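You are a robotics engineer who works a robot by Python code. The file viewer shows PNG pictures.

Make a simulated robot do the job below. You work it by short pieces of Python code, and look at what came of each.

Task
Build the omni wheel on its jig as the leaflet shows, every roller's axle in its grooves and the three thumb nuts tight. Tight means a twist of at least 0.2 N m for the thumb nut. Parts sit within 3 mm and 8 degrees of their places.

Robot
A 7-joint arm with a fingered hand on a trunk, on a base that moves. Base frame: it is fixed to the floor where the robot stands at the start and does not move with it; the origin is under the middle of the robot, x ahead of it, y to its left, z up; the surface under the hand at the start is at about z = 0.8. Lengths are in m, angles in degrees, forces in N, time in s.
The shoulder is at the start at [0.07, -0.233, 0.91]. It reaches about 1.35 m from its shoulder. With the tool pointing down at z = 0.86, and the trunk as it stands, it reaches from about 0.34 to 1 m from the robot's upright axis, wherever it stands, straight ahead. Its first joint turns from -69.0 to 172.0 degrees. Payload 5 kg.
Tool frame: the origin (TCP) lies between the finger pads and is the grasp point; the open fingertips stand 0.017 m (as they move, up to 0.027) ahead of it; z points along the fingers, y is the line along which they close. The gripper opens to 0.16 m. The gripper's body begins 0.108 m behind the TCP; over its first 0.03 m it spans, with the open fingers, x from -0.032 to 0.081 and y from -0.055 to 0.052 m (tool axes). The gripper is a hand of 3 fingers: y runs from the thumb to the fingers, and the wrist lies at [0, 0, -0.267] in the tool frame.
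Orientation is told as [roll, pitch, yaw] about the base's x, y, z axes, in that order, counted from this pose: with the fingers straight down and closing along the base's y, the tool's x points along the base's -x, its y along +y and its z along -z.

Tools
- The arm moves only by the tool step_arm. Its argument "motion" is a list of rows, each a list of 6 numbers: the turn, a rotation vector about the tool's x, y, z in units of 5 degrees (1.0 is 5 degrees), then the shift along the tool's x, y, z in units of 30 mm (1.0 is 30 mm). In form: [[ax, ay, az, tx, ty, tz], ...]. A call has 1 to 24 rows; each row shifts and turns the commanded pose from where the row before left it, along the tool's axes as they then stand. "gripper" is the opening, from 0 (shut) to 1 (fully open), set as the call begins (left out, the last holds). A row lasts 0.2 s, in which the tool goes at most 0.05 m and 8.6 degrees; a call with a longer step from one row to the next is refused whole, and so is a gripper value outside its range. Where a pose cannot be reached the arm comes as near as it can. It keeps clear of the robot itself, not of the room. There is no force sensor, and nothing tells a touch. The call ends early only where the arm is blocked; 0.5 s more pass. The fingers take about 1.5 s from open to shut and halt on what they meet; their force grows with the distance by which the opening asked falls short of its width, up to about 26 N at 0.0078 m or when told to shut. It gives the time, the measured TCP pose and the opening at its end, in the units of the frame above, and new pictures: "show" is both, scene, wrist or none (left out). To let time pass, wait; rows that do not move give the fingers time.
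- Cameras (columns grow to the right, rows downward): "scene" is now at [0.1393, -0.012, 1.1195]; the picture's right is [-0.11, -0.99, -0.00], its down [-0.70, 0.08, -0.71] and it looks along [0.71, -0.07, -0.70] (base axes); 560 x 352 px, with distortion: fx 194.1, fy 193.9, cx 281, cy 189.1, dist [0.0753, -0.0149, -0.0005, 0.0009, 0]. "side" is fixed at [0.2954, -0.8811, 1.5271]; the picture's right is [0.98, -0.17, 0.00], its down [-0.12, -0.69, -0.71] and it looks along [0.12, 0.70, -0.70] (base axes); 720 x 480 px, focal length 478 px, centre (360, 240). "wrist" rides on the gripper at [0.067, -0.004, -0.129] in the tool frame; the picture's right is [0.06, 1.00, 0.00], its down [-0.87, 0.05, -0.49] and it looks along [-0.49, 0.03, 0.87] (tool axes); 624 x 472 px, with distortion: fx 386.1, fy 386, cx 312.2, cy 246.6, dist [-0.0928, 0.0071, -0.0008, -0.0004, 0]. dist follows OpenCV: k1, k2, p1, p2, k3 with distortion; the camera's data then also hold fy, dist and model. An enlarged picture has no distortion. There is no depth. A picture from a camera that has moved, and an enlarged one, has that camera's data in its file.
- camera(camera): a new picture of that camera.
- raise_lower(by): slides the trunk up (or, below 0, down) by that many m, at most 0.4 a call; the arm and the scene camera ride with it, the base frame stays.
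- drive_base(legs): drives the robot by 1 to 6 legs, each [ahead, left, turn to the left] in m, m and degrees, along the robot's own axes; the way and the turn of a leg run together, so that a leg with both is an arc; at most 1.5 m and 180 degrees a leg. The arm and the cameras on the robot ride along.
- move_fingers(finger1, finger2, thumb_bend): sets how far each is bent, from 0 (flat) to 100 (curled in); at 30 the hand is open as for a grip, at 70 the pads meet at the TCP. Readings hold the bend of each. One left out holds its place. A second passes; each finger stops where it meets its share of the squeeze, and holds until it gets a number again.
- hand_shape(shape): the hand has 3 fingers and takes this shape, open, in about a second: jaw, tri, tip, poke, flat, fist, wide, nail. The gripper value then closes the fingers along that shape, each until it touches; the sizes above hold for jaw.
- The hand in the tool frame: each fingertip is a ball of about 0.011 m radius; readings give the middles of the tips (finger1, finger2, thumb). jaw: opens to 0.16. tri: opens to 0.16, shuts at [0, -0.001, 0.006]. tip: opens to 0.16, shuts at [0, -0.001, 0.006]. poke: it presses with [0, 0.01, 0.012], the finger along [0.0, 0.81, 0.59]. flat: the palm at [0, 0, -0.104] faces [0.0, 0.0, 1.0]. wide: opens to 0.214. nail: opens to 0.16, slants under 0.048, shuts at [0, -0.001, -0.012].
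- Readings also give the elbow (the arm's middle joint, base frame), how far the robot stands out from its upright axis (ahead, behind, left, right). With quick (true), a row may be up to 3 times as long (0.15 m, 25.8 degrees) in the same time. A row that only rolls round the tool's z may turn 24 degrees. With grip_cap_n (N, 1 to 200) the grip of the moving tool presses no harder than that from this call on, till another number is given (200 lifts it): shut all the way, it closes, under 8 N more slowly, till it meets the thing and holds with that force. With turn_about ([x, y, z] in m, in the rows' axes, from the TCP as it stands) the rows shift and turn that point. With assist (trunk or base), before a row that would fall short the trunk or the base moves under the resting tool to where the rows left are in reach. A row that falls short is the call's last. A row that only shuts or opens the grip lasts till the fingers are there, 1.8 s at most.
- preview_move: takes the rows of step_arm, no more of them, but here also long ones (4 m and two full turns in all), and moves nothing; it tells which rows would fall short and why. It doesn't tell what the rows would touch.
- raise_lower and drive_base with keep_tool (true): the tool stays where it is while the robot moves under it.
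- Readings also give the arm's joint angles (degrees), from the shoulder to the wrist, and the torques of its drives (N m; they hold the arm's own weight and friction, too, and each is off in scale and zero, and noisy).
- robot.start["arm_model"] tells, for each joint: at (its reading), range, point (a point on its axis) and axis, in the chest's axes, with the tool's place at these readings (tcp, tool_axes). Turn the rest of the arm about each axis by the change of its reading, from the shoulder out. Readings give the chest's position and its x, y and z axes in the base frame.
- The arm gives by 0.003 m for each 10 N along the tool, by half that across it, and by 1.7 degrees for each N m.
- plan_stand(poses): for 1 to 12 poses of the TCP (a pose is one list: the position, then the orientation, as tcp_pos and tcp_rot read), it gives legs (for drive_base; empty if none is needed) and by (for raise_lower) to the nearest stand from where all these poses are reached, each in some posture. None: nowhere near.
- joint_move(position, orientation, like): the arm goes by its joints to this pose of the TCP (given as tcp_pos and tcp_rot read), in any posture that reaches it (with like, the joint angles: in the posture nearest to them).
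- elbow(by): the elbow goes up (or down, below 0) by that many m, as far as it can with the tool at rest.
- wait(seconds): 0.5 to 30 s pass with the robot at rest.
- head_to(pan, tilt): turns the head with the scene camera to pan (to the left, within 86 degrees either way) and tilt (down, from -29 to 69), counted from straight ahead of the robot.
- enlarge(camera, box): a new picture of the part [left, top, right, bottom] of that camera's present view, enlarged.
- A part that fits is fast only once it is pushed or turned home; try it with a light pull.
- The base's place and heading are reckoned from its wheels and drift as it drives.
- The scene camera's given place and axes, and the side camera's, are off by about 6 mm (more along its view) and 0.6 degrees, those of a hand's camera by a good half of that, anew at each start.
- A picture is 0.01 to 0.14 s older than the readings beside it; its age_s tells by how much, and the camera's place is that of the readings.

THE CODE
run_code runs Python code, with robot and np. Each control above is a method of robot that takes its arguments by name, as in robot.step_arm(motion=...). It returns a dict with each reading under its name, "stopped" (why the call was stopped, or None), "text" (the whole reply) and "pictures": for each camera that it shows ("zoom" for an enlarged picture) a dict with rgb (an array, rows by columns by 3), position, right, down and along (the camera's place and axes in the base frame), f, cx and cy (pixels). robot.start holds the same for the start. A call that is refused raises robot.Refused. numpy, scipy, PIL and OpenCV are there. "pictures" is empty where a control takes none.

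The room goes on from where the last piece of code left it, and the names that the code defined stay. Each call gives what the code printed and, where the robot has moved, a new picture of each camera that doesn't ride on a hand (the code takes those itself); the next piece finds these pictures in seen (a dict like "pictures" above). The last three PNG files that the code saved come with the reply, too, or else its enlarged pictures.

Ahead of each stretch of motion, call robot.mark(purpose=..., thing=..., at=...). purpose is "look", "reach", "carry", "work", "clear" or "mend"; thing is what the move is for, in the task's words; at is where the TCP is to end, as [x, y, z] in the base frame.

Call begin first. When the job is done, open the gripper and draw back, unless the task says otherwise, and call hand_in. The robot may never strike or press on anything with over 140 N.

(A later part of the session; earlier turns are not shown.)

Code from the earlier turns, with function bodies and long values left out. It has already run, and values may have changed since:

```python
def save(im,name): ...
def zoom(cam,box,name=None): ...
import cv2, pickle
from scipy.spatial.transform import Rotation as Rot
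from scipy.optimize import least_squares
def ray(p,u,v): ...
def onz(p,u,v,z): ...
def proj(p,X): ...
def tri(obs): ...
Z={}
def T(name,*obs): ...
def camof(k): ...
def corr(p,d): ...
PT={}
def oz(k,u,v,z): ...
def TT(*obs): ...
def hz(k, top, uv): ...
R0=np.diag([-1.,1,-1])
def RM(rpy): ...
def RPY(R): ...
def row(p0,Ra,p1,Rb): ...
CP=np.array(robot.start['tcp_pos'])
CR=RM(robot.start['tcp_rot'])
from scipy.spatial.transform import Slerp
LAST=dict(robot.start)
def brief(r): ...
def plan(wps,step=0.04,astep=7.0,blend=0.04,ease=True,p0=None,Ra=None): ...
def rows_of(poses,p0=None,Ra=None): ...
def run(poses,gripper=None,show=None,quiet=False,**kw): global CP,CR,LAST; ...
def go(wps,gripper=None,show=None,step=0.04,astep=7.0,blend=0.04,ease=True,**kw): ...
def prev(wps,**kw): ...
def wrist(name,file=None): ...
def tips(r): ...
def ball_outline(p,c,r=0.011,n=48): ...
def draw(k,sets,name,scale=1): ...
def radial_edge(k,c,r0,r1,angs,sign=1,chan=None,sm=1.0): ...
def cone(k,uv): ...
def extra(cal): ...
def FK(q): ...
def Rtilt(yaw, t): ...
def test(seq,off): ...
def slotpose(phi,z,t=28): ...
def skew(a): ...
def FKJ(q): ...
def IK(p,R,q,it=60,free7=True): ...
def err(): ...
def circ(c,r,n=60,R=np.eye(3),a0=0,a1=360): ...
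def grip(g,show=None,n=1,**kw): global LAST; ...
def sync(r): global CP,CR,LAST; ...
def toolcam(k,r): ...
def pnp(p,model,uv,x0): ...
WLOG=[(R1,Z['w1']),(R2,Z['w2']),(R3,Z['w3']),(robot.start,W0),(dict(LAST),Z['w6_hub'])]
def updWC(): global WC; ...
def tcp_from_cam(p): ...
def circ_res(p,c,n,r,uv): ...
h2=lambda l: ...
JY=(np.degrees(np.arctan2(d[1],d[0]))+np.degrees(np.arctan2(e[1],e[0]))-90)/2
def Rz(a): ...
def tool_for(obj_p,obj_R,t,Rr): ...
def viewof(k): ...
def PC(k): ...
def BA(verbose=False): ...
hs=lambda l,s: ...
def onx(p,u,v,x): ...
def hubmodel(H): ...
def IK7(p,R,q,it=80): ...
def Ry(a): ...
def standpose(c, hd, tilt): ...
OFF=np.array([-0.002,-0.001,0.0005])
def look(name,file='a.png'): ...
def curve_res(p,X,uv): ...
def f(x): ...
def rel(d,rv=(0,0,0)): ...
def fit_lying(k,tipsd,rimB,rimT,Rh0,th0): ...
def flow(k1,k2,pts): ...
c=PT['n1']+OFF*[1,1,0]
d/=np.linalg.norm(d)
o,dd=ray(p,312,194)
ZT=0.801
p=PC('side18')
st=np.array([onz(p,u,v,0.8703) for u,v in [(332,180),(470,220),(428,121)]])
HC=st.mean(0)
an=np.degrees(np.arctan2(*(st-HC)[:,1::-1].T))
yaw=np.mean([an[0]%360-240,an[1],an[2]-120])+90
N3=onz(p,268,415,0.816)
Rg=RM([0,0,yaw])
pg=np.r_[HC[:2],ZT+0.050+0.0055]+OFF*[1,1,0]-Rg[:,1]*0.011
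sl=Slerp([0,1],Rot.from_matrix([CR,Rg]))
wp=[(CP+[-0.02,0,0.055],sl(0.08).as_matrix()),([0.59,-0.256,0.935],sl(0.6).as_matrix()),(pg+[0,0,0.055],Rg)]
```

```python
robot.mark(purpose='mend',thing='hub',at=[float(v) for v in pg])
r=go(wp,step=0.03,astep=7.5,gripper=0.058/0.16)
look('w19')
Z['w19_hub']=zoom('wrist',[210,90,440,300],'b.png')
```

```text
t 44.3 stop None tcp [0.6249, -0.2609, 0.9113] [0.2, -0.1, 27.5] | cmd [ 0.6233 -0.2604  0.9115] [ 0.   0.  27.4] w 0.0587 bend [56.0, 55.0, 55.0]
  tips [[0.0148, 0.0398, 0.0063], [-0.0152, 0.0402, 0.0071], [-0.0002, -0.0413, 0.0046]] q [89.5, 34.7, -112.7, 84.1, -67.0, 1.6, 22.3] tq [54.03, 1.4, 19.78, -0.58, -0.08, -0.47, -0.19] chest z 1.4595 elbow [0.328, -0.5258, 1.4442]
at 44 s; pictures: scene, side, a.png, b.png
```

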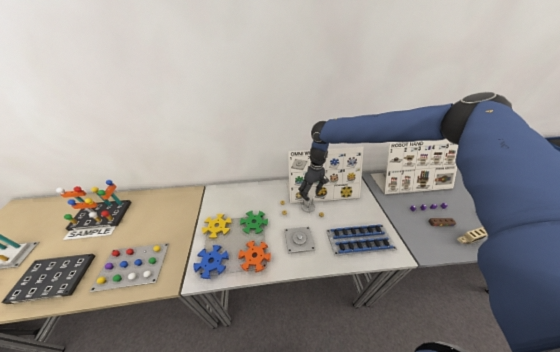

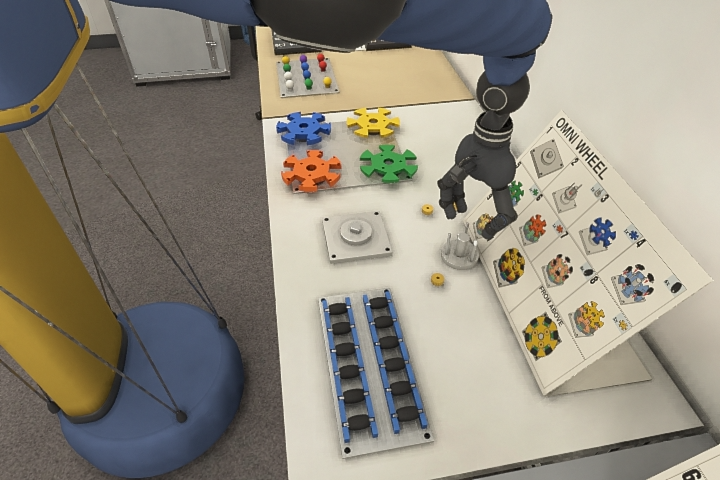

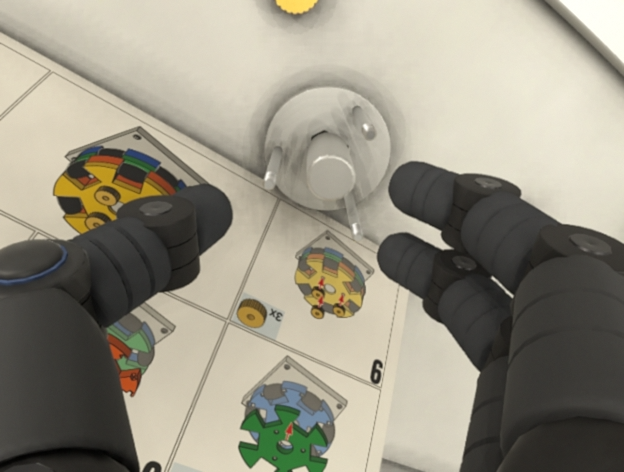

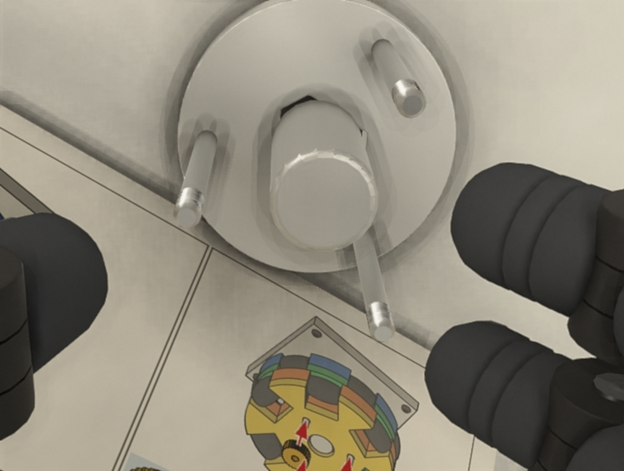

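```python
HM=np.array([[0.0298*np.cos(a),0.0298*np.sin(a),0.0690] for a in np.radians([0,120,240])]+[[0,0,0.0563]])
def fit_hub(k,tipsd,rim,R_0,t0,tiltsig=0.003,name='a.png'):
    p=toolcam(k,None)
    def f(x):
        R=R_0@Rot.from_rotvec(x[:3]).as_matrix();t=x[3:6];X=HM@R.T+t
        return np.r_[np.concatenate([proj(p,X[i])[0]-uv for i,uv in tipsd.items()]),curve_res(p,circ(t+R[:,2]*0.0113,0.0373,360,R),np.array(rim,float)) if len(rim) else [],x[:2]/tiltsig]
    s=least_squares(f,np.r_[0,0,0,t0],x_scale=0.001);print(s.fun.round(1))
    R=R_0@Rot.from_rotvec(s.x[:3]).as_matrix();t=s.x[3:6];print('t',t,'rot',np.degrees(s.x[:3]))
    if name: draw(k,[proj(p,circ(t+R[:,2]*0.0113,0.0373,90,R)),proj(p,HM@R.T+t),proj(p,circ(t+R[:,2]*0.0545,0.0122,40,R))],name,1.6)
    return R,t
RH0=R0@Rz(-90)   # stud 0 toward the thumb
print(RH0)
Rh,th=fit_hub('w19_hub',{0:(187,217),1:(385,335),2:(412,106),3:(324,205)},[(178,140),(456,130),(330,272),(440,200),(260,262),(420,38),(215,42)],RH0,[0,0.011,0.11])
```

```text
[[-0. -1.  0.]
 [-1.  0.  0.]
 [ 0.  0. -1.]]
[-1.6  1.5 -0.8  0.6  1.4 -1.2  0.6 -0.8  0.6 -0.5  0.4  1.3  0.7  1.1  1.3  0.  -0. ]
t [0.0002 0.0111 0.1068] rot [ 0.0075 -0.0028  0.8353]
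at 44 s; pictures: a.png
```

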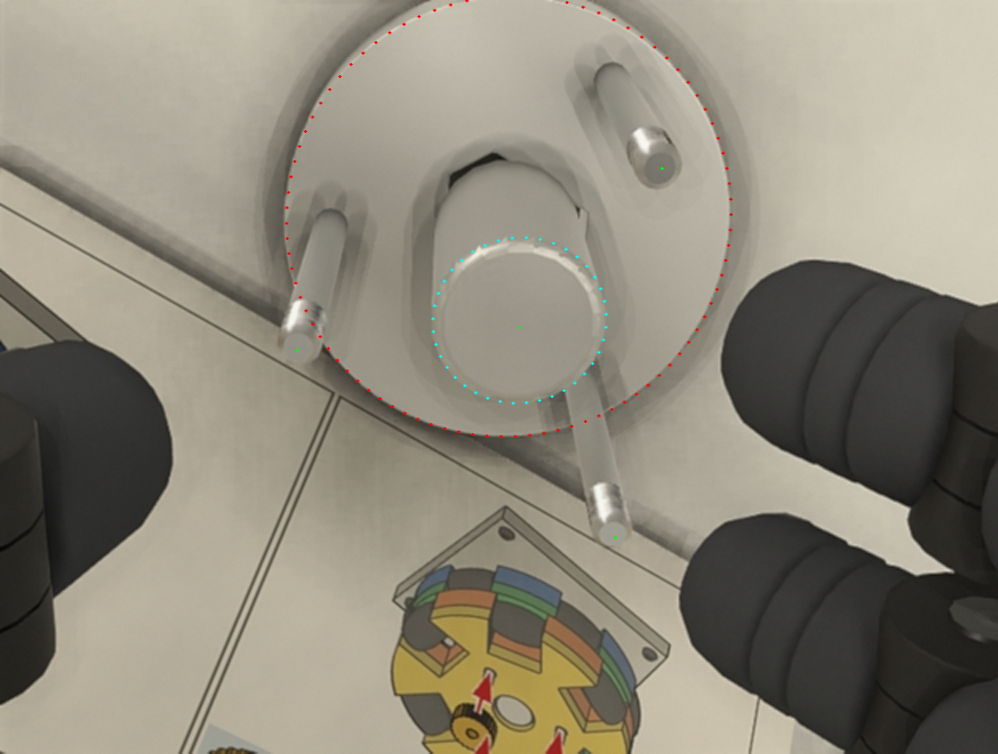

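```python
r=go([rel([0.0003,0.0003,0.0525],[0,0,-0.8])],step=0.02)
Z['w20_hub']=zoom('wrist',[190,110,480,400],'a.png');WLOG.append((dict(LAST),Z['w20_hub']))
r=grip(0,grip_cap_n=14)
Z['w21_hub']=zoom('wrist',[190,110,480,400],'b.png')
Z['side21']=zoom('side',[420,190,520,285],'c.png')
```

```text
t 45.4 stop None tcp [0.6242, -0.2606, 0.8593] [-0.1, -0.1, 28.5] | cmd [ 0.6229 -0.2603  0.859 ] [ 0.   0.  28.2] w 0.0587 bend [56.0, 55.0, 55.0]
  tips [[0.0148, 0.0398, 0.0063], [-0.0152, 0.0402, 0.0071], [-0.0002, -0.0413, 0.0046]] q [86.0, 33.4, -113.9, 81.0, -63.6, 0.1, 20.1] tq [54.13, 0.37, 19.35, 0.75, -0.1, -0.33, 0.1] chest z 1.4629 elbow [0.335, -0.5148, 1.4164]
t 46.9 stop None tcp [0.6244, -0.2608, 0.8592] [-0.1, -0.1, 28.4] | cmd [ 0.6229 -0.2603  0.859 ] [ 0.   0.  28.2] w 0.0381 bend [61.0, 62.0, 60.0]
  tips [[0.0155, 0.03, 0.0056], [-0.0149, 0.0271, 0.0062], [0.0004, -0.0294, 0.0039]] q [86.0, 33.4, -113.9, 81.1, -63.5, 0.1, 20.1] tq [54.11, 0.17, 20.5, 0.46, -0.16, -0.37, 0.0] chest z 1.4629 elbow [0.3328, -0.513, 1.4145]
at 47 s; pictures: scene, side, a.png, b.png, c.png
```

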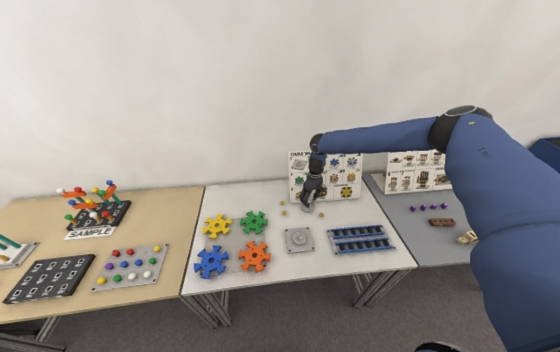

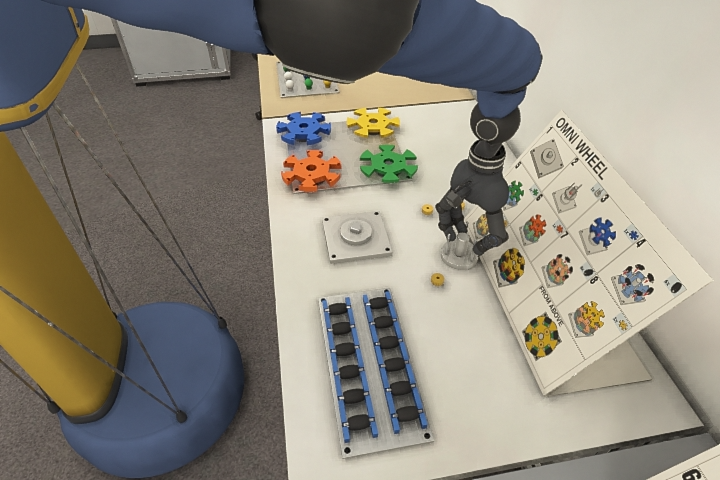

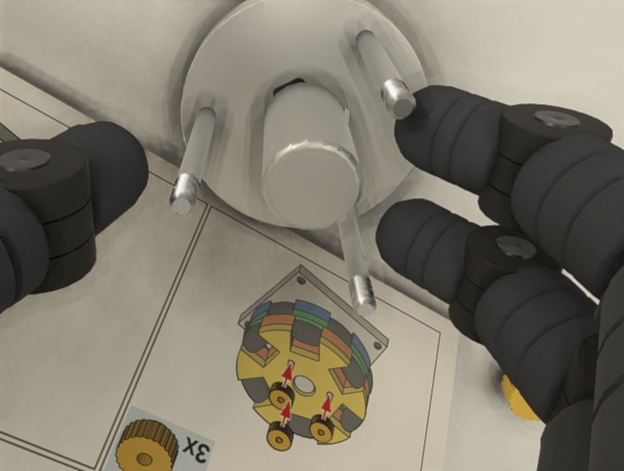

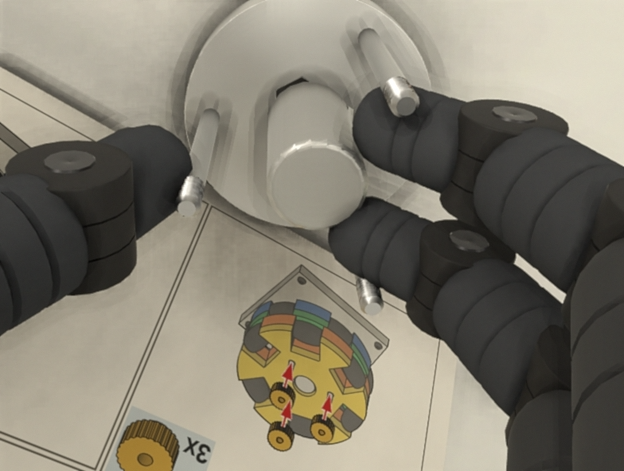

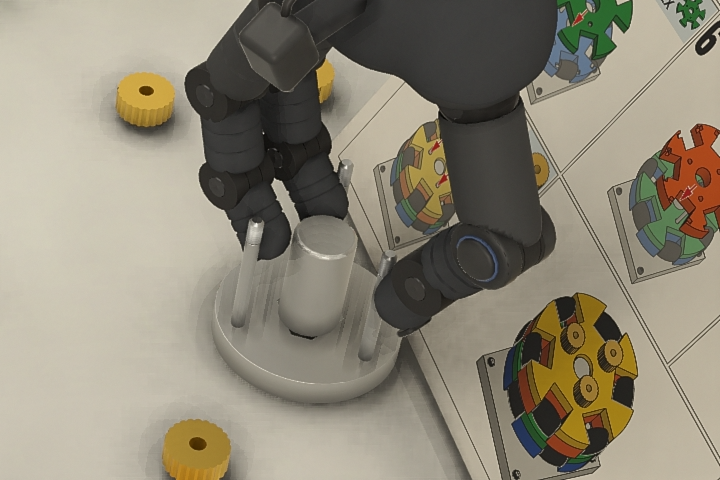

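```python
robot.mark(purpose='carry',thing='hub',at=[0.412,-0.17,0.881])
r=go([(CP+[-0.003,0,0.025],CR)],step=0.01)
Z['w22_hub']=zoom('wrist',[190,90,480,400],'b.png');WLOG.append((dict(LAST),Z['w22_hub']))
Z['w22b_hub']=zoom('wrist',[190,110,480,400])
print(flow('w21_hub','w22b_hub',[(187,208),(405,104),(372,305),(318,147)]))
draw('w22_hub',[],'a.png',2)
```

```text
t 48.1 stop None tcp [0.6216, -0.2607, 0.8841] [0.0, -0.2, 28.6] | cmd [ 0.6199 -0.2603  0.884 ] [ 0.   0.  28.2] w 0.0379 bend [61.0, 62.0, 60.0]
  tips [[0.015, 0.0286, 0.0052], [-0.0149, 0.0271, 0.0062], [-0.0002, -0.0285, 0.0044]] q [87.5, 34.3, -113.1, 83.2, -65.3, 0.2, 21.0] tq [54.66, 1.27, 19.82, -0.49, -0.11, -0.28, -0.03] chest z 1.4629 elbow [0.3329, -0.5217, 1.4283]
[[ 3.7799  0.0511]
 [ 3.715  -0.8188]
 [ 2.6893 -0.4068]
 [ 2.3255 -0.5493]]
at 48 s; pictures: scene, side, b.png, a.png
```

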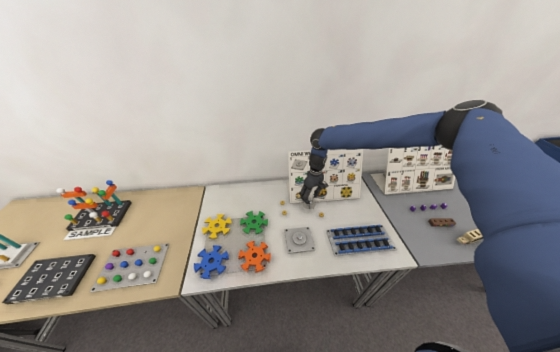

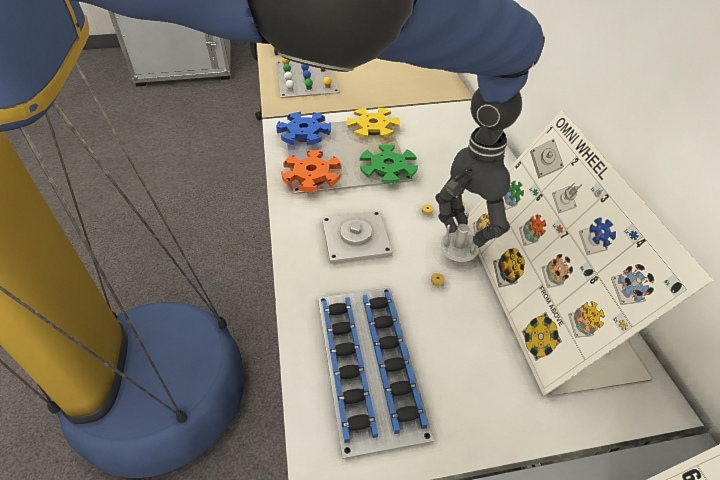

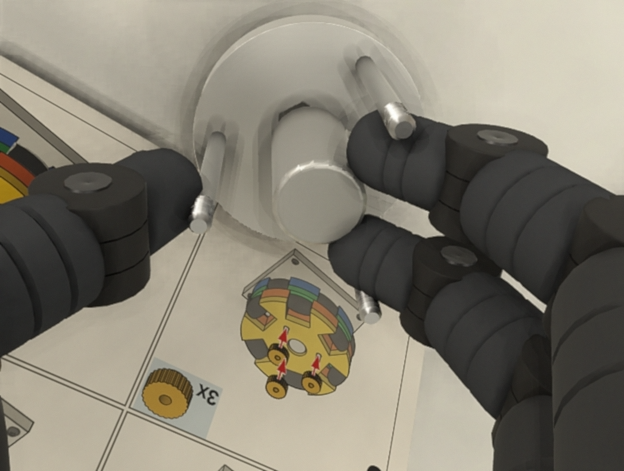

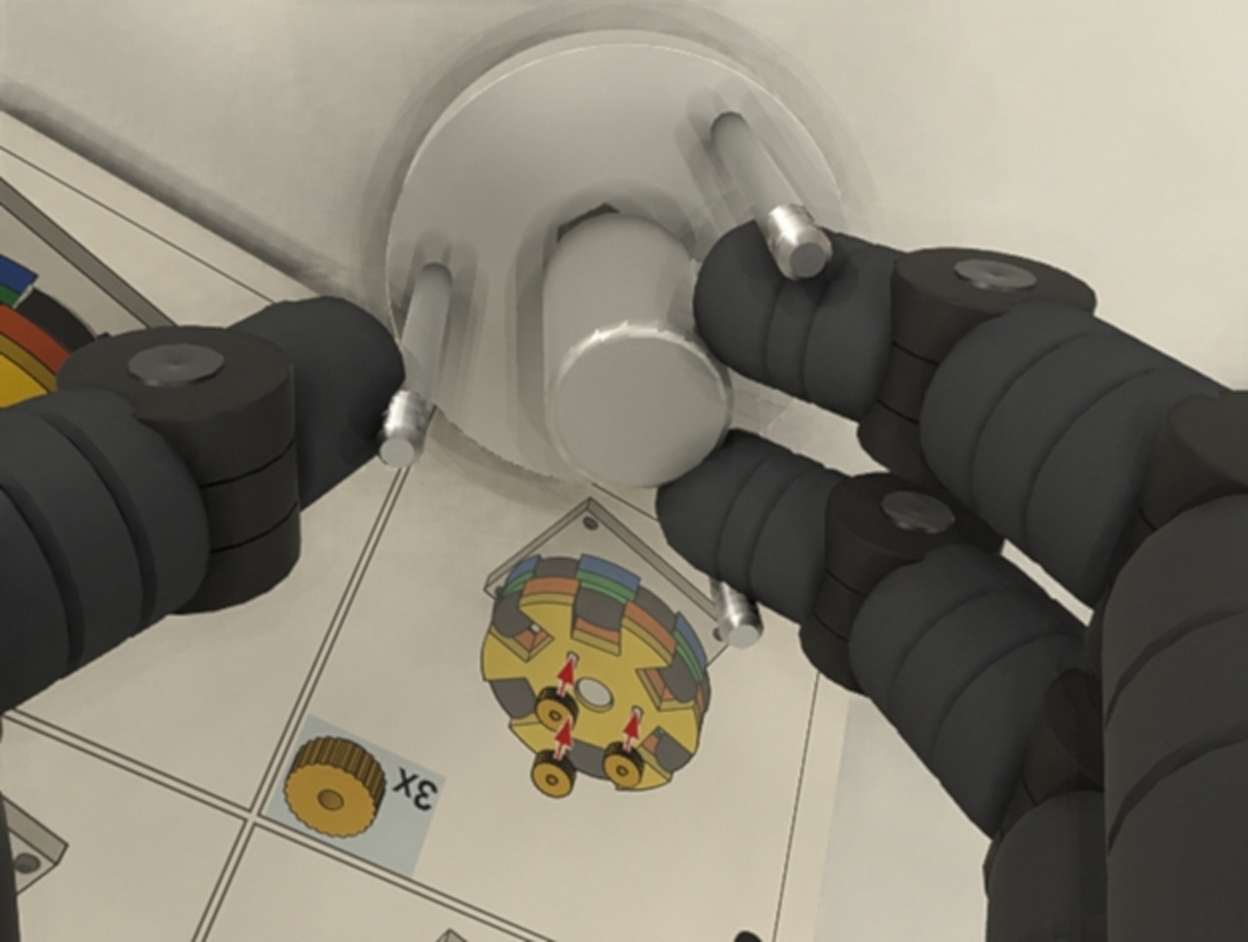

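```python
Rh,th=fit_hub('w22_hub',{0:h2([(399,450)])[0],1:h2([(741,631)])[0],2:h2([(807,260)])[0],3:h2([(640,411)])[0]},h2([(620,44),(530,58),(450,108),(402,195),(386,280),(720,62),(800,125),(838,190),(480,447),(550,477)]),RH0,[0,0.012,0.056],tiltsig=0.02,name=None)
JC=np.mean([PT[k] for k in('j1','j2','j3','j4')],0)+OFF*[1,1,0];ZP=PT['kc'][2]-0.0107;print(JC,ZP)
p1,Rb=tool_for([JC[0],JC[1],ZP+0.024],Rz(240+JY),th,Rh);print(p1,RPY(Rb))
sl=Slerp([0,1],Rot.from_matrix([CR,Rb]))
wp=[([0.58,-0.245,0.92],sl(0.2).as_matrix()),(p1+[0.02,-0.01,0.018],Rb),(p1,Rb)]
prev(wp)
r=go(wp,step=0.028,astep=7)
look('w23')
Z['side23']=zoom('side',[310,170,405,270],'c.png')
Z['w23_hub']=zoom('wrist',[190,90,480,400],'b.png')
```

```text
[-1.   0.1  0.5  1.7  0.7 -1.1 -0.4 -0.2 -0.9  1.3  2.3 -1.6 -0.2  0.4 -0.   1.4  1.6  1.7 -0.4 -1. ]
t [0.001  0.0115 0.0569] rot [-0.489  -1.1903  0.6108]
[ 0.4169 -0.1606  0.8142] 0.8248078585156171
[ 0.4109 -0.1718  0.9055] [  1.1929  -0.4826 -30.3165]
11 every row is in reach
fingertips at the last pose, as now bent (base frame): [[0.413, -0.139, 0.901], [0.438, -0.156, 0.9], [0.397, -0.197, 0.901]]
t 50.8 stop None tcp [0.4125, -0.1711, 0.9066] [0.9, -0.3, -30.2] | cmd [ 0.4109 -0.1718  0.9055] [  1.2  -0.5 -30.3] w 0.0377 bend [61.0, 62.0, 60.0]
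  tips [[0.0145, 0.0283, 0.0054], [-0.0149, 0.0271, 0.0062], [-0.0002, -0.0285, 0.0044]] q [83.1, 39.6, -106.5, 114.3, -72.3, -14.2, 103.6] tq [46.14, 0.52, 20.64, 5.78, 0.25, -0.38, 0.08] chest z 1.463 elbow [0.299, -0.563, 1.3978]
at 51 s; pictures: scene, side, a.png, c.png, b.png
```

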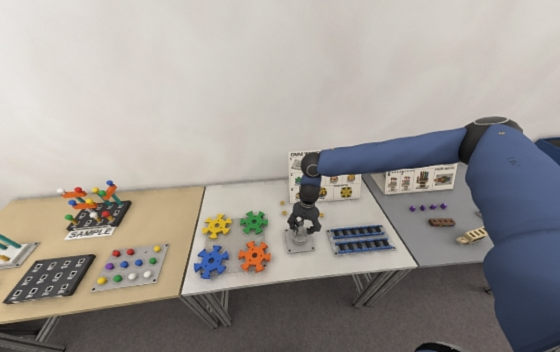

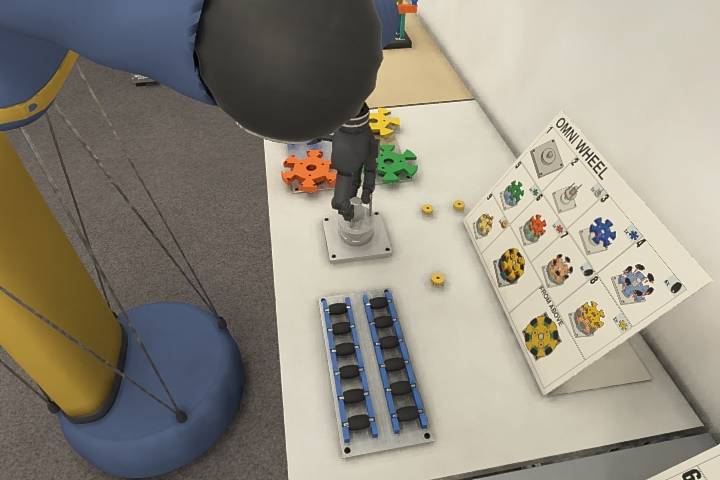

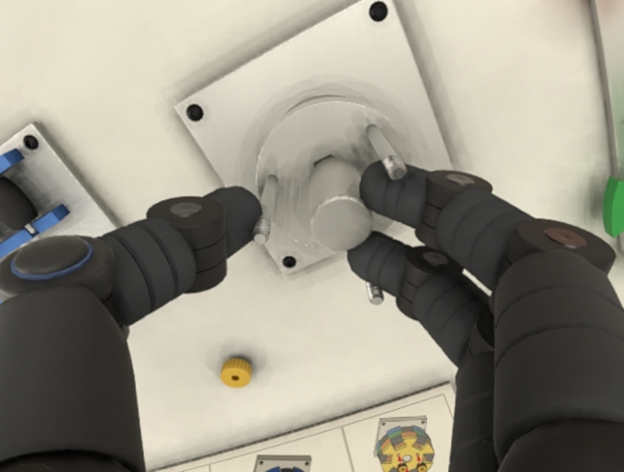

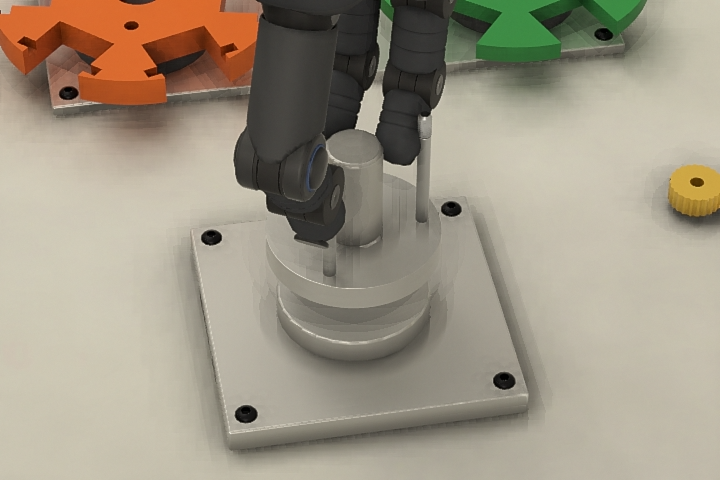

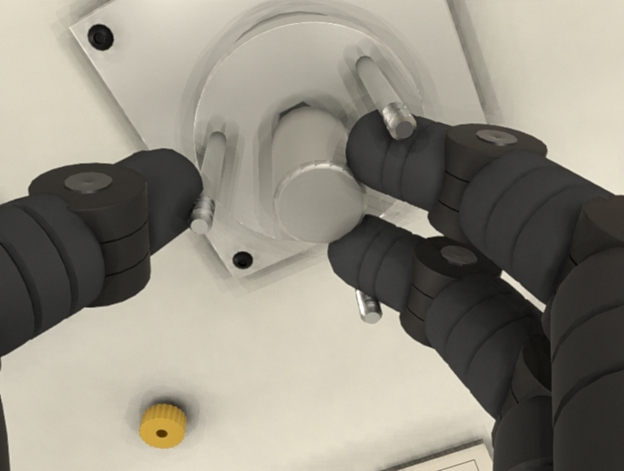

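```python
def blob(k,uv,rad,dark=True):
    g=Z[k]['rgb'].astype(float).mean(2);u,v=int(uv[0]),int(uv[1])
    x0,y0=max(0,u-rad),max(0,v-rad);w=g[y0:v+rad+1,x0:u+rad+1]
    thr=(np.percentile(w,80)+np.percentile(w,5))/2*0.85
    m=(w<thr).astype(np.uint8);cs,_=cv2.findContours(m,cv2.RETR_EXTERNAL,cv2.CHAIN_APPROX_NONE);c=max(cs,key=cv2.contourArea);M=cv2.moments(c)
    return np.array([M['m10']/M['m00']+x0,M['m01']/M['m00']+y0]),np.sqrt(M['m00']/np.pi)
def screw(view,uv,half=22,name=None):
    k=view+'_s%d_%d'%(uv[0],uv[1]);Wd,Hd=(624,472)
    box=[int(max(0,uv[0]-half)),int(max(0,uv[1]-half)),int(min(Wd,uv[0]+half)),int(min(Hd,uv[1]+half))]
    Z[k]=zoom('wrist',box,name)
    o,d=ray(Z[view],*uv);c=proj(Z[k],o+d)[0];sc=Z[k]['f']/386
    c,r_=blob(k,c,int(15*sc));return k,c
SC={n:screw('w23',uv) for n,uv in (('j4',(195,112)),('j1',(378,11)),('j3',(290,262)))};print(SC)
JS=0.0561
JM={'j1':[-JS,JS,0],'j2':[JS,JS,0],'j3':[JS,-JS,0],'j4':[-JS,-JS,0]}
def fit_jig(SC,tsig=0.002):
    tp,tR=tcp_from_cam(Z[list(SC.values())[0][0]]);R_0=tR.T@Rz(JY);t0=tR.T@(JC-tp)
    def f(x):
        R=R_0@Rot.from_rotvec(x[:3]).as_matrix();t=x[3:6];o=[]
        for n,(k,uv) in SC.items():
            p=toolcam(k,None);X=R@JM[n]+t;o+=list((proj(p,X)[0]-uv)*np.linalg.norm(X-p['position'])/p['f']/0.0001)
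        return np.r_[o,x[:2]/tsig]
    s=least_squares(f,np.r_[0,0,0,t0],x_scale=0.001);print('jig res',s.fun.round(1),'rot',np.degrees(s.x[:3]),'world',tp+tR@s.x[3:6])
    return R_0@Rot.from_rotvec(s.x[:3]).as_matrix(),s.x[3:6]
Rj,tj=fit_jig(SC)
print(flow('w22_hub','w23_hub',[(199,225),(403,130),(370,315),(320,163)]))
Rh,th=fit_hub('w23_hub',{0:(200.5,226.3),1:(370.7,316.3),2:(403.3,130.3),3:(320,205.5)},h2([(620,44),(530,58),(450,108),(402,195),(386,280),(720,62),(800,125),(838,190),(480,447),(550,477)]),RH0,[0,0.012,0.056],tiltsig=0.02,name=None)
print('hub in jig frame',Rj.T@(th-tj),Rot.from_matrix(Rj.T@Rh).as_euler('xyz',degrees=True))
Z['side23b']=zoom('side',[330,200,380,252],'a.png')
```

```text
{'j4': ('w23_s195_112', array([313.399 , 244.4169])), 'j1': ('w23_s378_11', array([315.5097, 166.8214])), 'j3': ('w23_s290_262', array([305.5169, 233.9782]))}
jig res [-0.4  0.5  0.4  0.  -0.  -0.5 -0.2 -0.6] rot [-0.0192 -0.0714 -0.002 ] world [ 0.4179 -0.1617  0.8125]
[[  9.2199 -20.0903]
 [ -0.9364  -1.4391]
 [ -5.7809  -4.9719]
 [  1.5192   0.8836]]
[-1.7 -0.1  0.9  1.   1.  -0.9 -0.3  0.2 -0.8  1.4  2.4 -1.6 -0.3  0.5 -0.1  1.3  1.6  1.7 -0.6 -1.2]
t [0.001  0.0115 0.0569] rot [-0.6711 -1.3242  0.7827]
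hub in jig frame [-0.0011  0.0008  0.0376] [  -0.4473   -0.3905 -119.7323]
at 51 s; pictures: a.png
```

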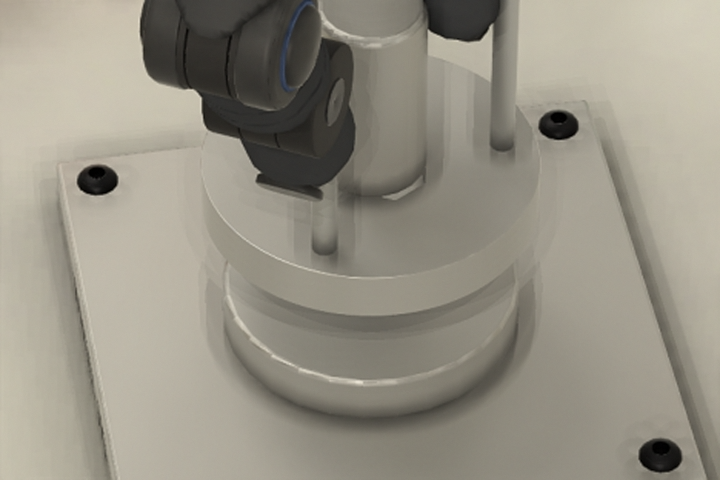

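```python
p=PC('side23b')
def fitcirc(p,uv,z,r=None,c0=None):
    X=np.array([onz(p,u,v,z)[:2] for u,v in uv])
    s=least_squares(lambda x:np.linalg.norm(X-x[:2],axis=1)-(r or x[2]),np.r_[X.mean(0),r or 0.03]);return s.x,np.abs(s.fun).max()
fl=[(200.5,166),(215,212),(260,252),(320,273),(380,277),(450,265),(505,232),(535,190),(540,150),(470,76)]
pe=[(224,285),(243,335),(290,369),(360,383),(430,373),(485,344),(515,300)]
for zf in (0.8605,0.8615): print('flange',zf,fitcirc(p,fl,zf))
print('pedestal',fitcirc(p,pe,0.8243))
print([onz(p,*uv,0.8142) for uv in [(96,173),(558,118),(660,449)]])
```

```text
flange 0.8605 (array([ 0.419 , -0.1599,  0.0376]), np.float64(0.0007295303225261507))
flange 0.8615 (array([ 0.4189, -0.161 ,  0.0376]), np.float64(0.000728436019754905))
pedestal (array([ 0.4188, -0.1601,  0.0337]), np.float64(0.00040067507371406574))
[array([ 0.3624, -0.1027,  0.8142]), array([ 0.4748, -0.1022,  0.8142]), array([ 0.4755, -0.2148,  0.8142])]
at 51 s; pictures: none, as the robot has not moved
```

```python
r=go([(CP+[0.0002,-0.0002,-0.010],Rz(-0.2)@CR),(CP+[0.0002,-0.0002,-0.0262],Rz(-0.2)@CR)],step=0.004)
Z['w24_hub']=zoom('wrist',[190,90,480,400],'b.png');WLOG.append((dict(LAST),Z['w24_hub']))
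Z['side24']=zoom('side',[330,200,380,252],'a.png')
```

```text
t 52.5 stop None tcp [0.4116, -0.1731, 0.8825] [1.2, -0.7, -30.1] | cmd [ 0.4111 -0.172   0.8793] [  1.2  -0.5 -30.5] w 0.0381 bend [62.0, 62.0, 60.0]
  tips [[0.0145, 0.0283, 0.0054], [-0.0149, 0.0271, 0.0062], [-0.0002, -0.0285, 0.0044]] q [81.3, 39.4, -106.9, 113.0, -70.9, -16.1, 102.2] tq [41.19, 2.17, 18.82, 3.45, -0.35, -0.33, 0.04] chest z 1.4626 elbow [0.2988, -0.5615, 1.3829]
at 52 s; pictures: scene, side, b.png, a.png
```

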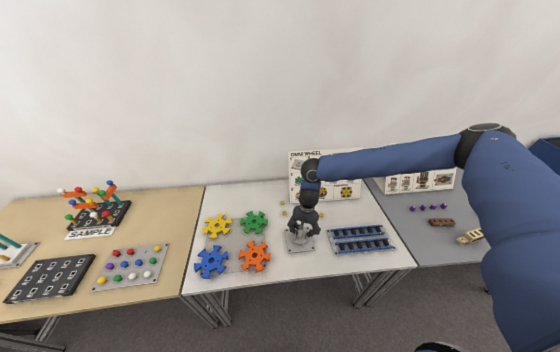

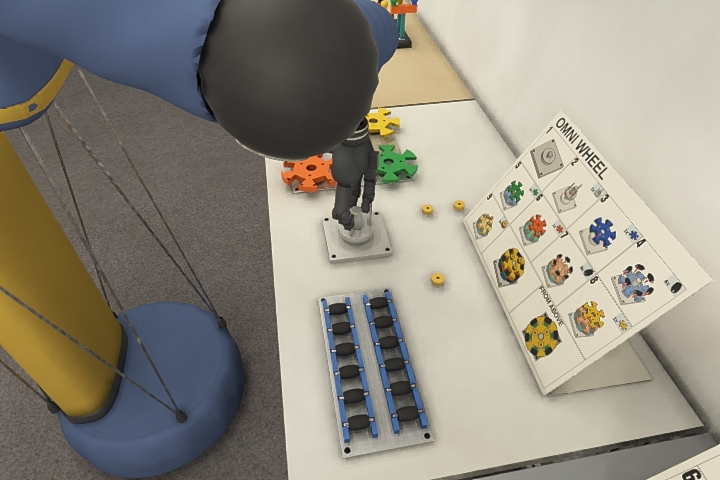

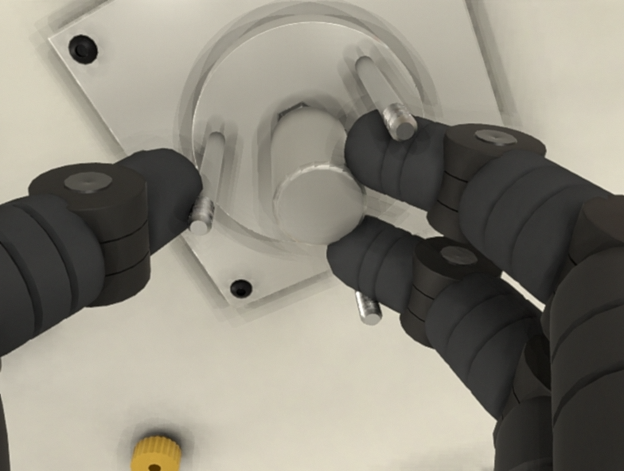

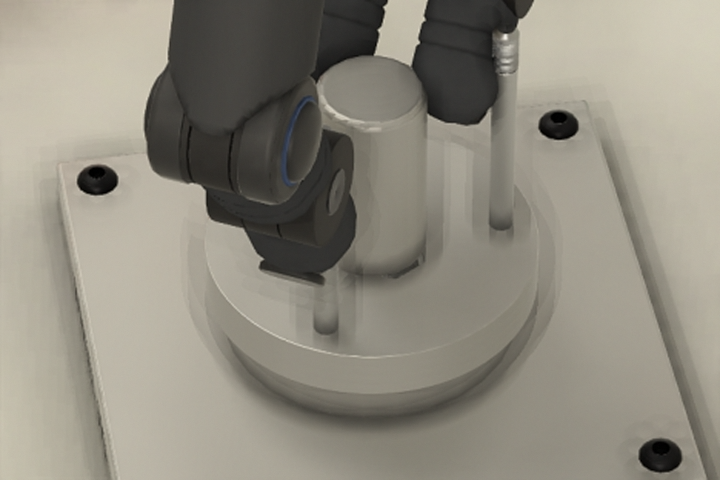

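```python
p=PC('side24')
fl=[(204.5,245),(220,291),(265,332),(320,351),(380,355),(450,342),(503,309),(532,268),(538,235)]
for zf in (0.835,0.836,0.837): print('flange',zf,fitcirc(p,fl,zf))
robot.mark(purpose='clear',thing='hub',at=[0.411,-0.168,0.93])
r=run([(CP,CR),(CP,CR),(CP,CR)]+plan([(CP+[0,0,0.03],CR),(CP+[0,0.006,0.055],RM([0,0,-22]))],step=0.025),gripper=0.062/0.16)
look('w25')
Z['w25_hub']=zoom('wrist',[230,70,440,280],'b.png')
Z['side25']=zoom('side',[315,185,395,265],'c.png')
```

```text
flange 0.835 (array([ 0.4194, -0.1578,  0.038 ]), np.float64(0.0003919573728725298))
flange 0.836 (array([ 0.4193, -0.1588,  0.0379]), np.float64(0.0003913910933211334))
flange 0.837 (array([ 0.4191, -0.1599,  0.0379]), np.float64(0.00039082481364631494))
t 55.3 stop None tcp [0.4108, -0.1663, 0.9352] [0.3, 0.0, -22.0] | cmd [ 0.4111 -0.166   0.9343] [  0.   0. -22.] w 0.0629 bend [54.0, 54.0, 54.0]
  tips [[0.0136, 0.0421, 0.0065], [-0.0154, 0.0421, 0.0066], [-0.0007, -0.0431, 0.0052]] q [88.9, 38.3, -110.0, 116.0, -71.6, -9.9, 98.3] tq [45.68, -0.32, 20.53, 3.19, -0.14, -0.28, 0.08] chest z 1.458 elbow [0.31, -0.554, 1.4342]
at 55 s; pictures: scene, side, a.png, b.png, c.png
```

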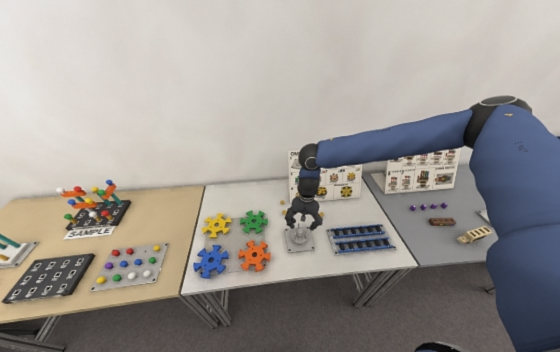

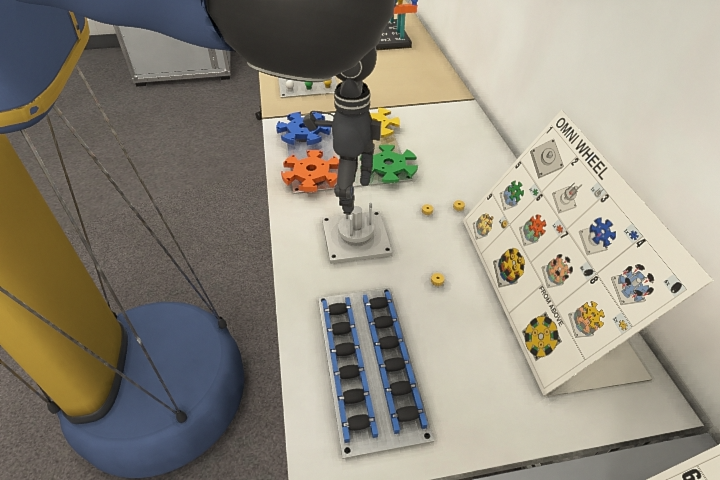

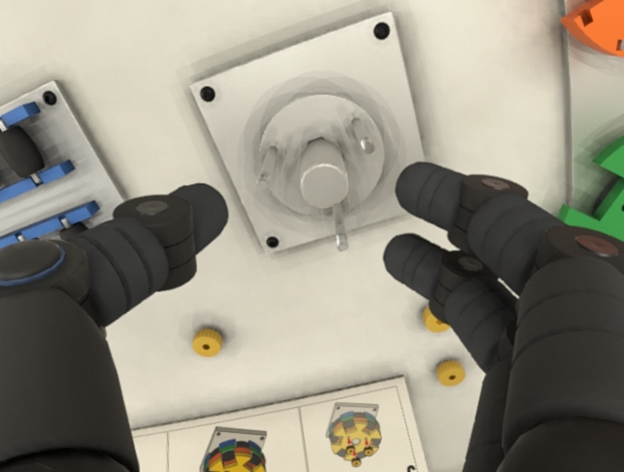

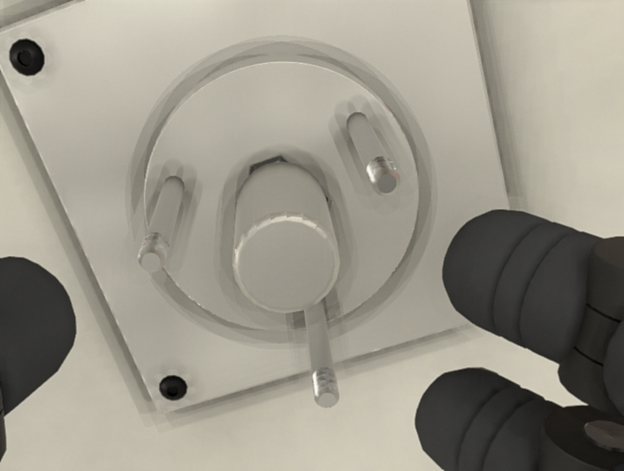

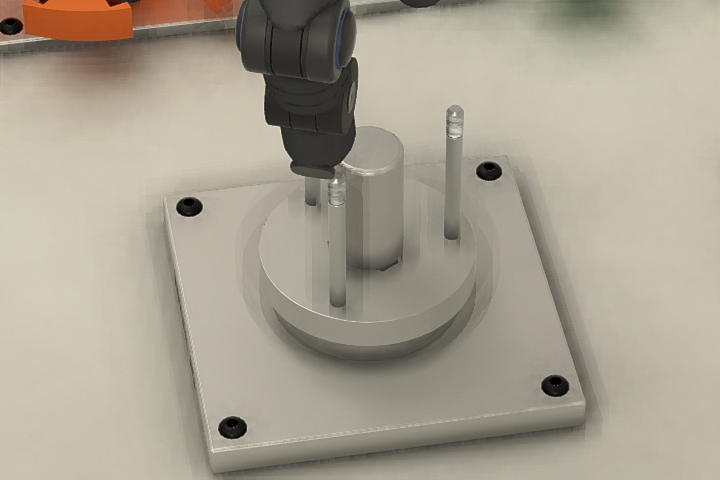

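```python
HM=np.array([[0.0300*np.cos(a),0.0300*np.sin(a),0.0697] for a in np.radians([0,120,240])]+[[0,0,0.0567]])
SC={n:screw('w25',uv) for n,uv in (('j4',(207,94)),('j1',(381,31)),('j3',(273,242)))}
Rj,tj=fit_jig(SC)
p=toolcam('w25_hub',None)
def tojig(p,Rj,tj):
    q=dict(p);q['position']=Rj.T@(p['position']-tj)
    for k in('right','down','along'): q[k]=Rj.T@p[k]
    return q
pj=tojig(p,Rj,tj)
# side camera in the jig frame, pinned on the four screws
ps_=PC('side25');su=[blob('side25',uv,22)[0] for uv in [(189,207),(488,171),(555,386),(232,427)]]
Xs=np.array([onz(ps_,*uv,0.8127) for uv in su]);cS=Xs.mean(0);print(Xs-cS)
SIDE_J=(Rz(JY),cS.copy());sj=tojig(ps_,*SIDE_J)
print('stud0',tri([(pj,327,400),(sj,455,107)]),'stud2',tri([(pj,151,261),(sj,337,176)]),'post',tri([(pj,286,267),(sj,369,148)]))
for z in (0.0815,0.0825):
    X=np.array([onz(pj,u,v,z) for u,v in [(327,400),(387,184),(151,261)]]);c=X.mean(0);print(c,np.linalg.norm(X-c,axis=1),np.degrees(np.arctan2(*(X-c)[:,1::-1].T)))
rim=[(146,190),(165,115),(220,71),(280,62),(350,80),(400,130),(418,200),(400,260),(360,310),(250,327),(195,302)]
for z in (0.023,0.024,0.025): print(z,fitcirc(pj,rim,z),fitcirc(sj,[(259.5,248),(275,285),(315,313),(370,322),(425,310),(465,280),(476,245),(455,198),(290,197)],z))
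```

```text
jig res [-0.5  0.4  0.4  0.1  0.1 -0.5 -0.2 -0.6] rot [-0.02   -0.0711 -0.0353] world [ 0.4173 -0.1607  0.8122]
[[-0.0565  0.0559  0.    ]
 [ 0.0557  0.0564  0.    ]
 [ 0.0565 -0.0559  0.    ]
 [-0.0557 -0.0564  0.    ]]
stud0 (array([0.0305, 0.0003, 0.0822]), [0.0002, 0.0002]) stud2 (array([-0.0143, -0.026 ,  0.0814]), [0.0003, 0.0003]) post (array([0.001 , 0.    , 0.0687]), [0.0002, 0.0002])
[0.0005 0.0001 0.0815] [0.0302 0.0301 0.0302] [   0.0857  120.0457 -120.0095]
[0.0001 0.0002 0.0825] [0.03 0.03 0.03] [   0.0857  120.0457 -120.0095]
0.023 (array([ 0.0005, -0.0001,  0.0383]), np.float64(0.0012578130289580686)) (array([0.0011, 0.0007, 0.0381]), np.float64(0.0010010617274021777))
0.024 (array([ 0.0002, -0.    ,  0.0381]), np.float64(0.0012523520354370335)) (array([ 0.0009, -0.0003,  0.038 ]), np.float64(0.0009996139745735363))
0.025 (array([-0.0001,  0.    ,  0.038 ]), np.float64(0.0012468911642998862)) (array([ 0.0007, -0.0014,  0.038 ]), np.float64(0.0009981662286406082))
at 55 s; pictures: 212_zoom.png, 213_zoom.png, 214_zoom.png
```

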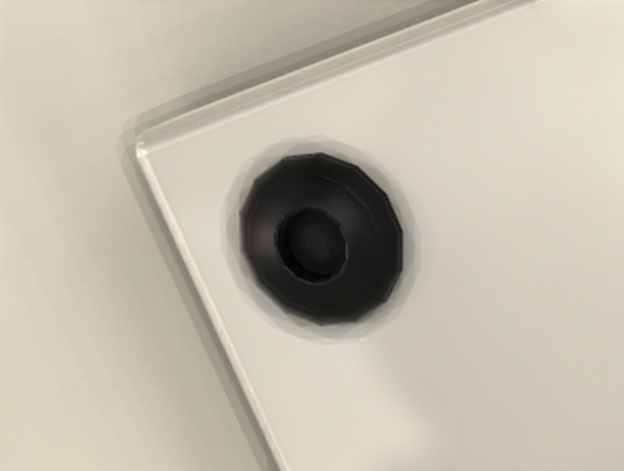

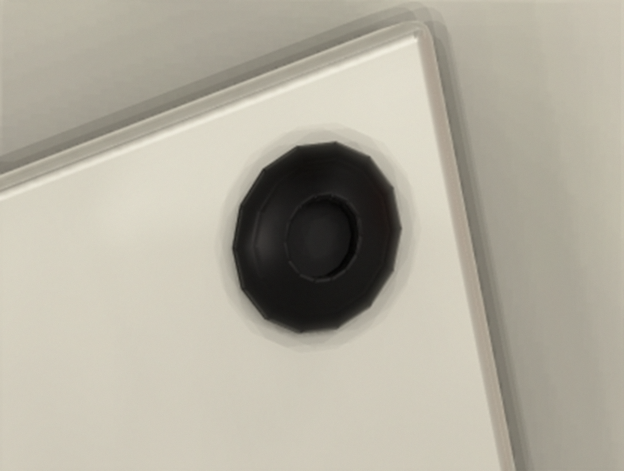

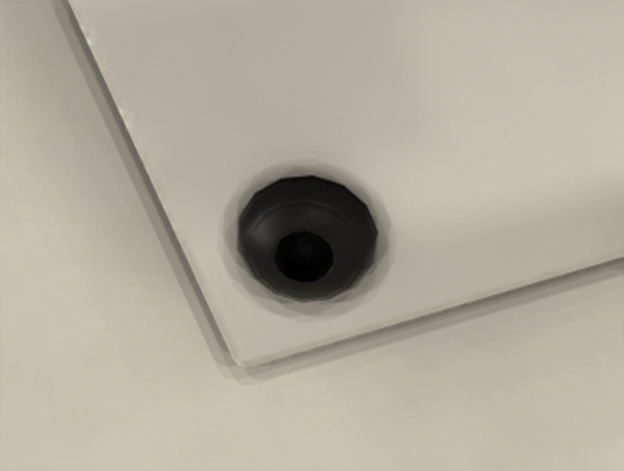

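```python
HUBJ=np.array([0.0004,0.0,0.0238])
def plate_prior(c):
    ks=[c+str(i) for i in(1,2,3)];X=np.array([PT[k] for k in ks]);m=X.mean(0)
    a=np.degrees(np.angle(np.sum(np.exp(3j*np.arctan2(*(X-m)[:,1::-1].T))))/3)
    return (m+PT[c+'c'])/2+OFF*[1,1,0],a
for c in 'bogy': print(c,plate_prior(c))
c,a=plate_prior('b')
robot.mark(purpose='reach',thing='blue plate',at=[float(c[0]),float(c[1]),0.833])
wp=[([0.37,0.16,0.94],RM([0,0,a-5])),([c[0],c[1],0.885],RM([0,0,a]))]
prev(wp+[([c[0],c[1],0.83],RM([0,0,a]))])
r=go(wp,gripper=1.0,step=0.045,blend=0.08)
look('w26')
```

```text
b (array([0.3443, 0.2497, 0.8354]), np.float64(17.192269770119502))
o (array([0.3455, 0.0591, 0.8354]), np.float64(17.240685003408426))
g (array([0.5358, 0.0604, 0.8295]), np.float64(-8.598687988191253))
y (array([0.5347, 0.251 , 0.8295]), np.float64(-8.609494902880186))
14 every row is in reach
fingertips at the last pose, as now bent (base frame): [[0.317, 0.285, 0.823], [0.346, 0.294, 0.823], [0.357, 0.208, 0.824]]
t 58.1 stop None tcp [0.343, 0.2508, 0.8863] [0.1, 0.0, 17.0] | cmd [0.3443 0.2497 0.885 ] [ 0.   0.  17.2] w 0.1595 bend [30.0, 29.0, 30.0]
  tips [[0.0155, 0.0903, 0.0074], [-0.0152, 0.0906, 0.0068], [-0.0005, -0.0919, 0.0048]] q [85.5, -6.1, -112.0, 94.9, -69.0, -6.5, 83.7] tq [46.39, -2.01, 22.59, 2.18, 0.11, -0.25, 0.02] chest z 1.4614 elbow [0.4008, -0.1376, 1.4053]
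at 58 s; pictures: scene, side, a.png
```

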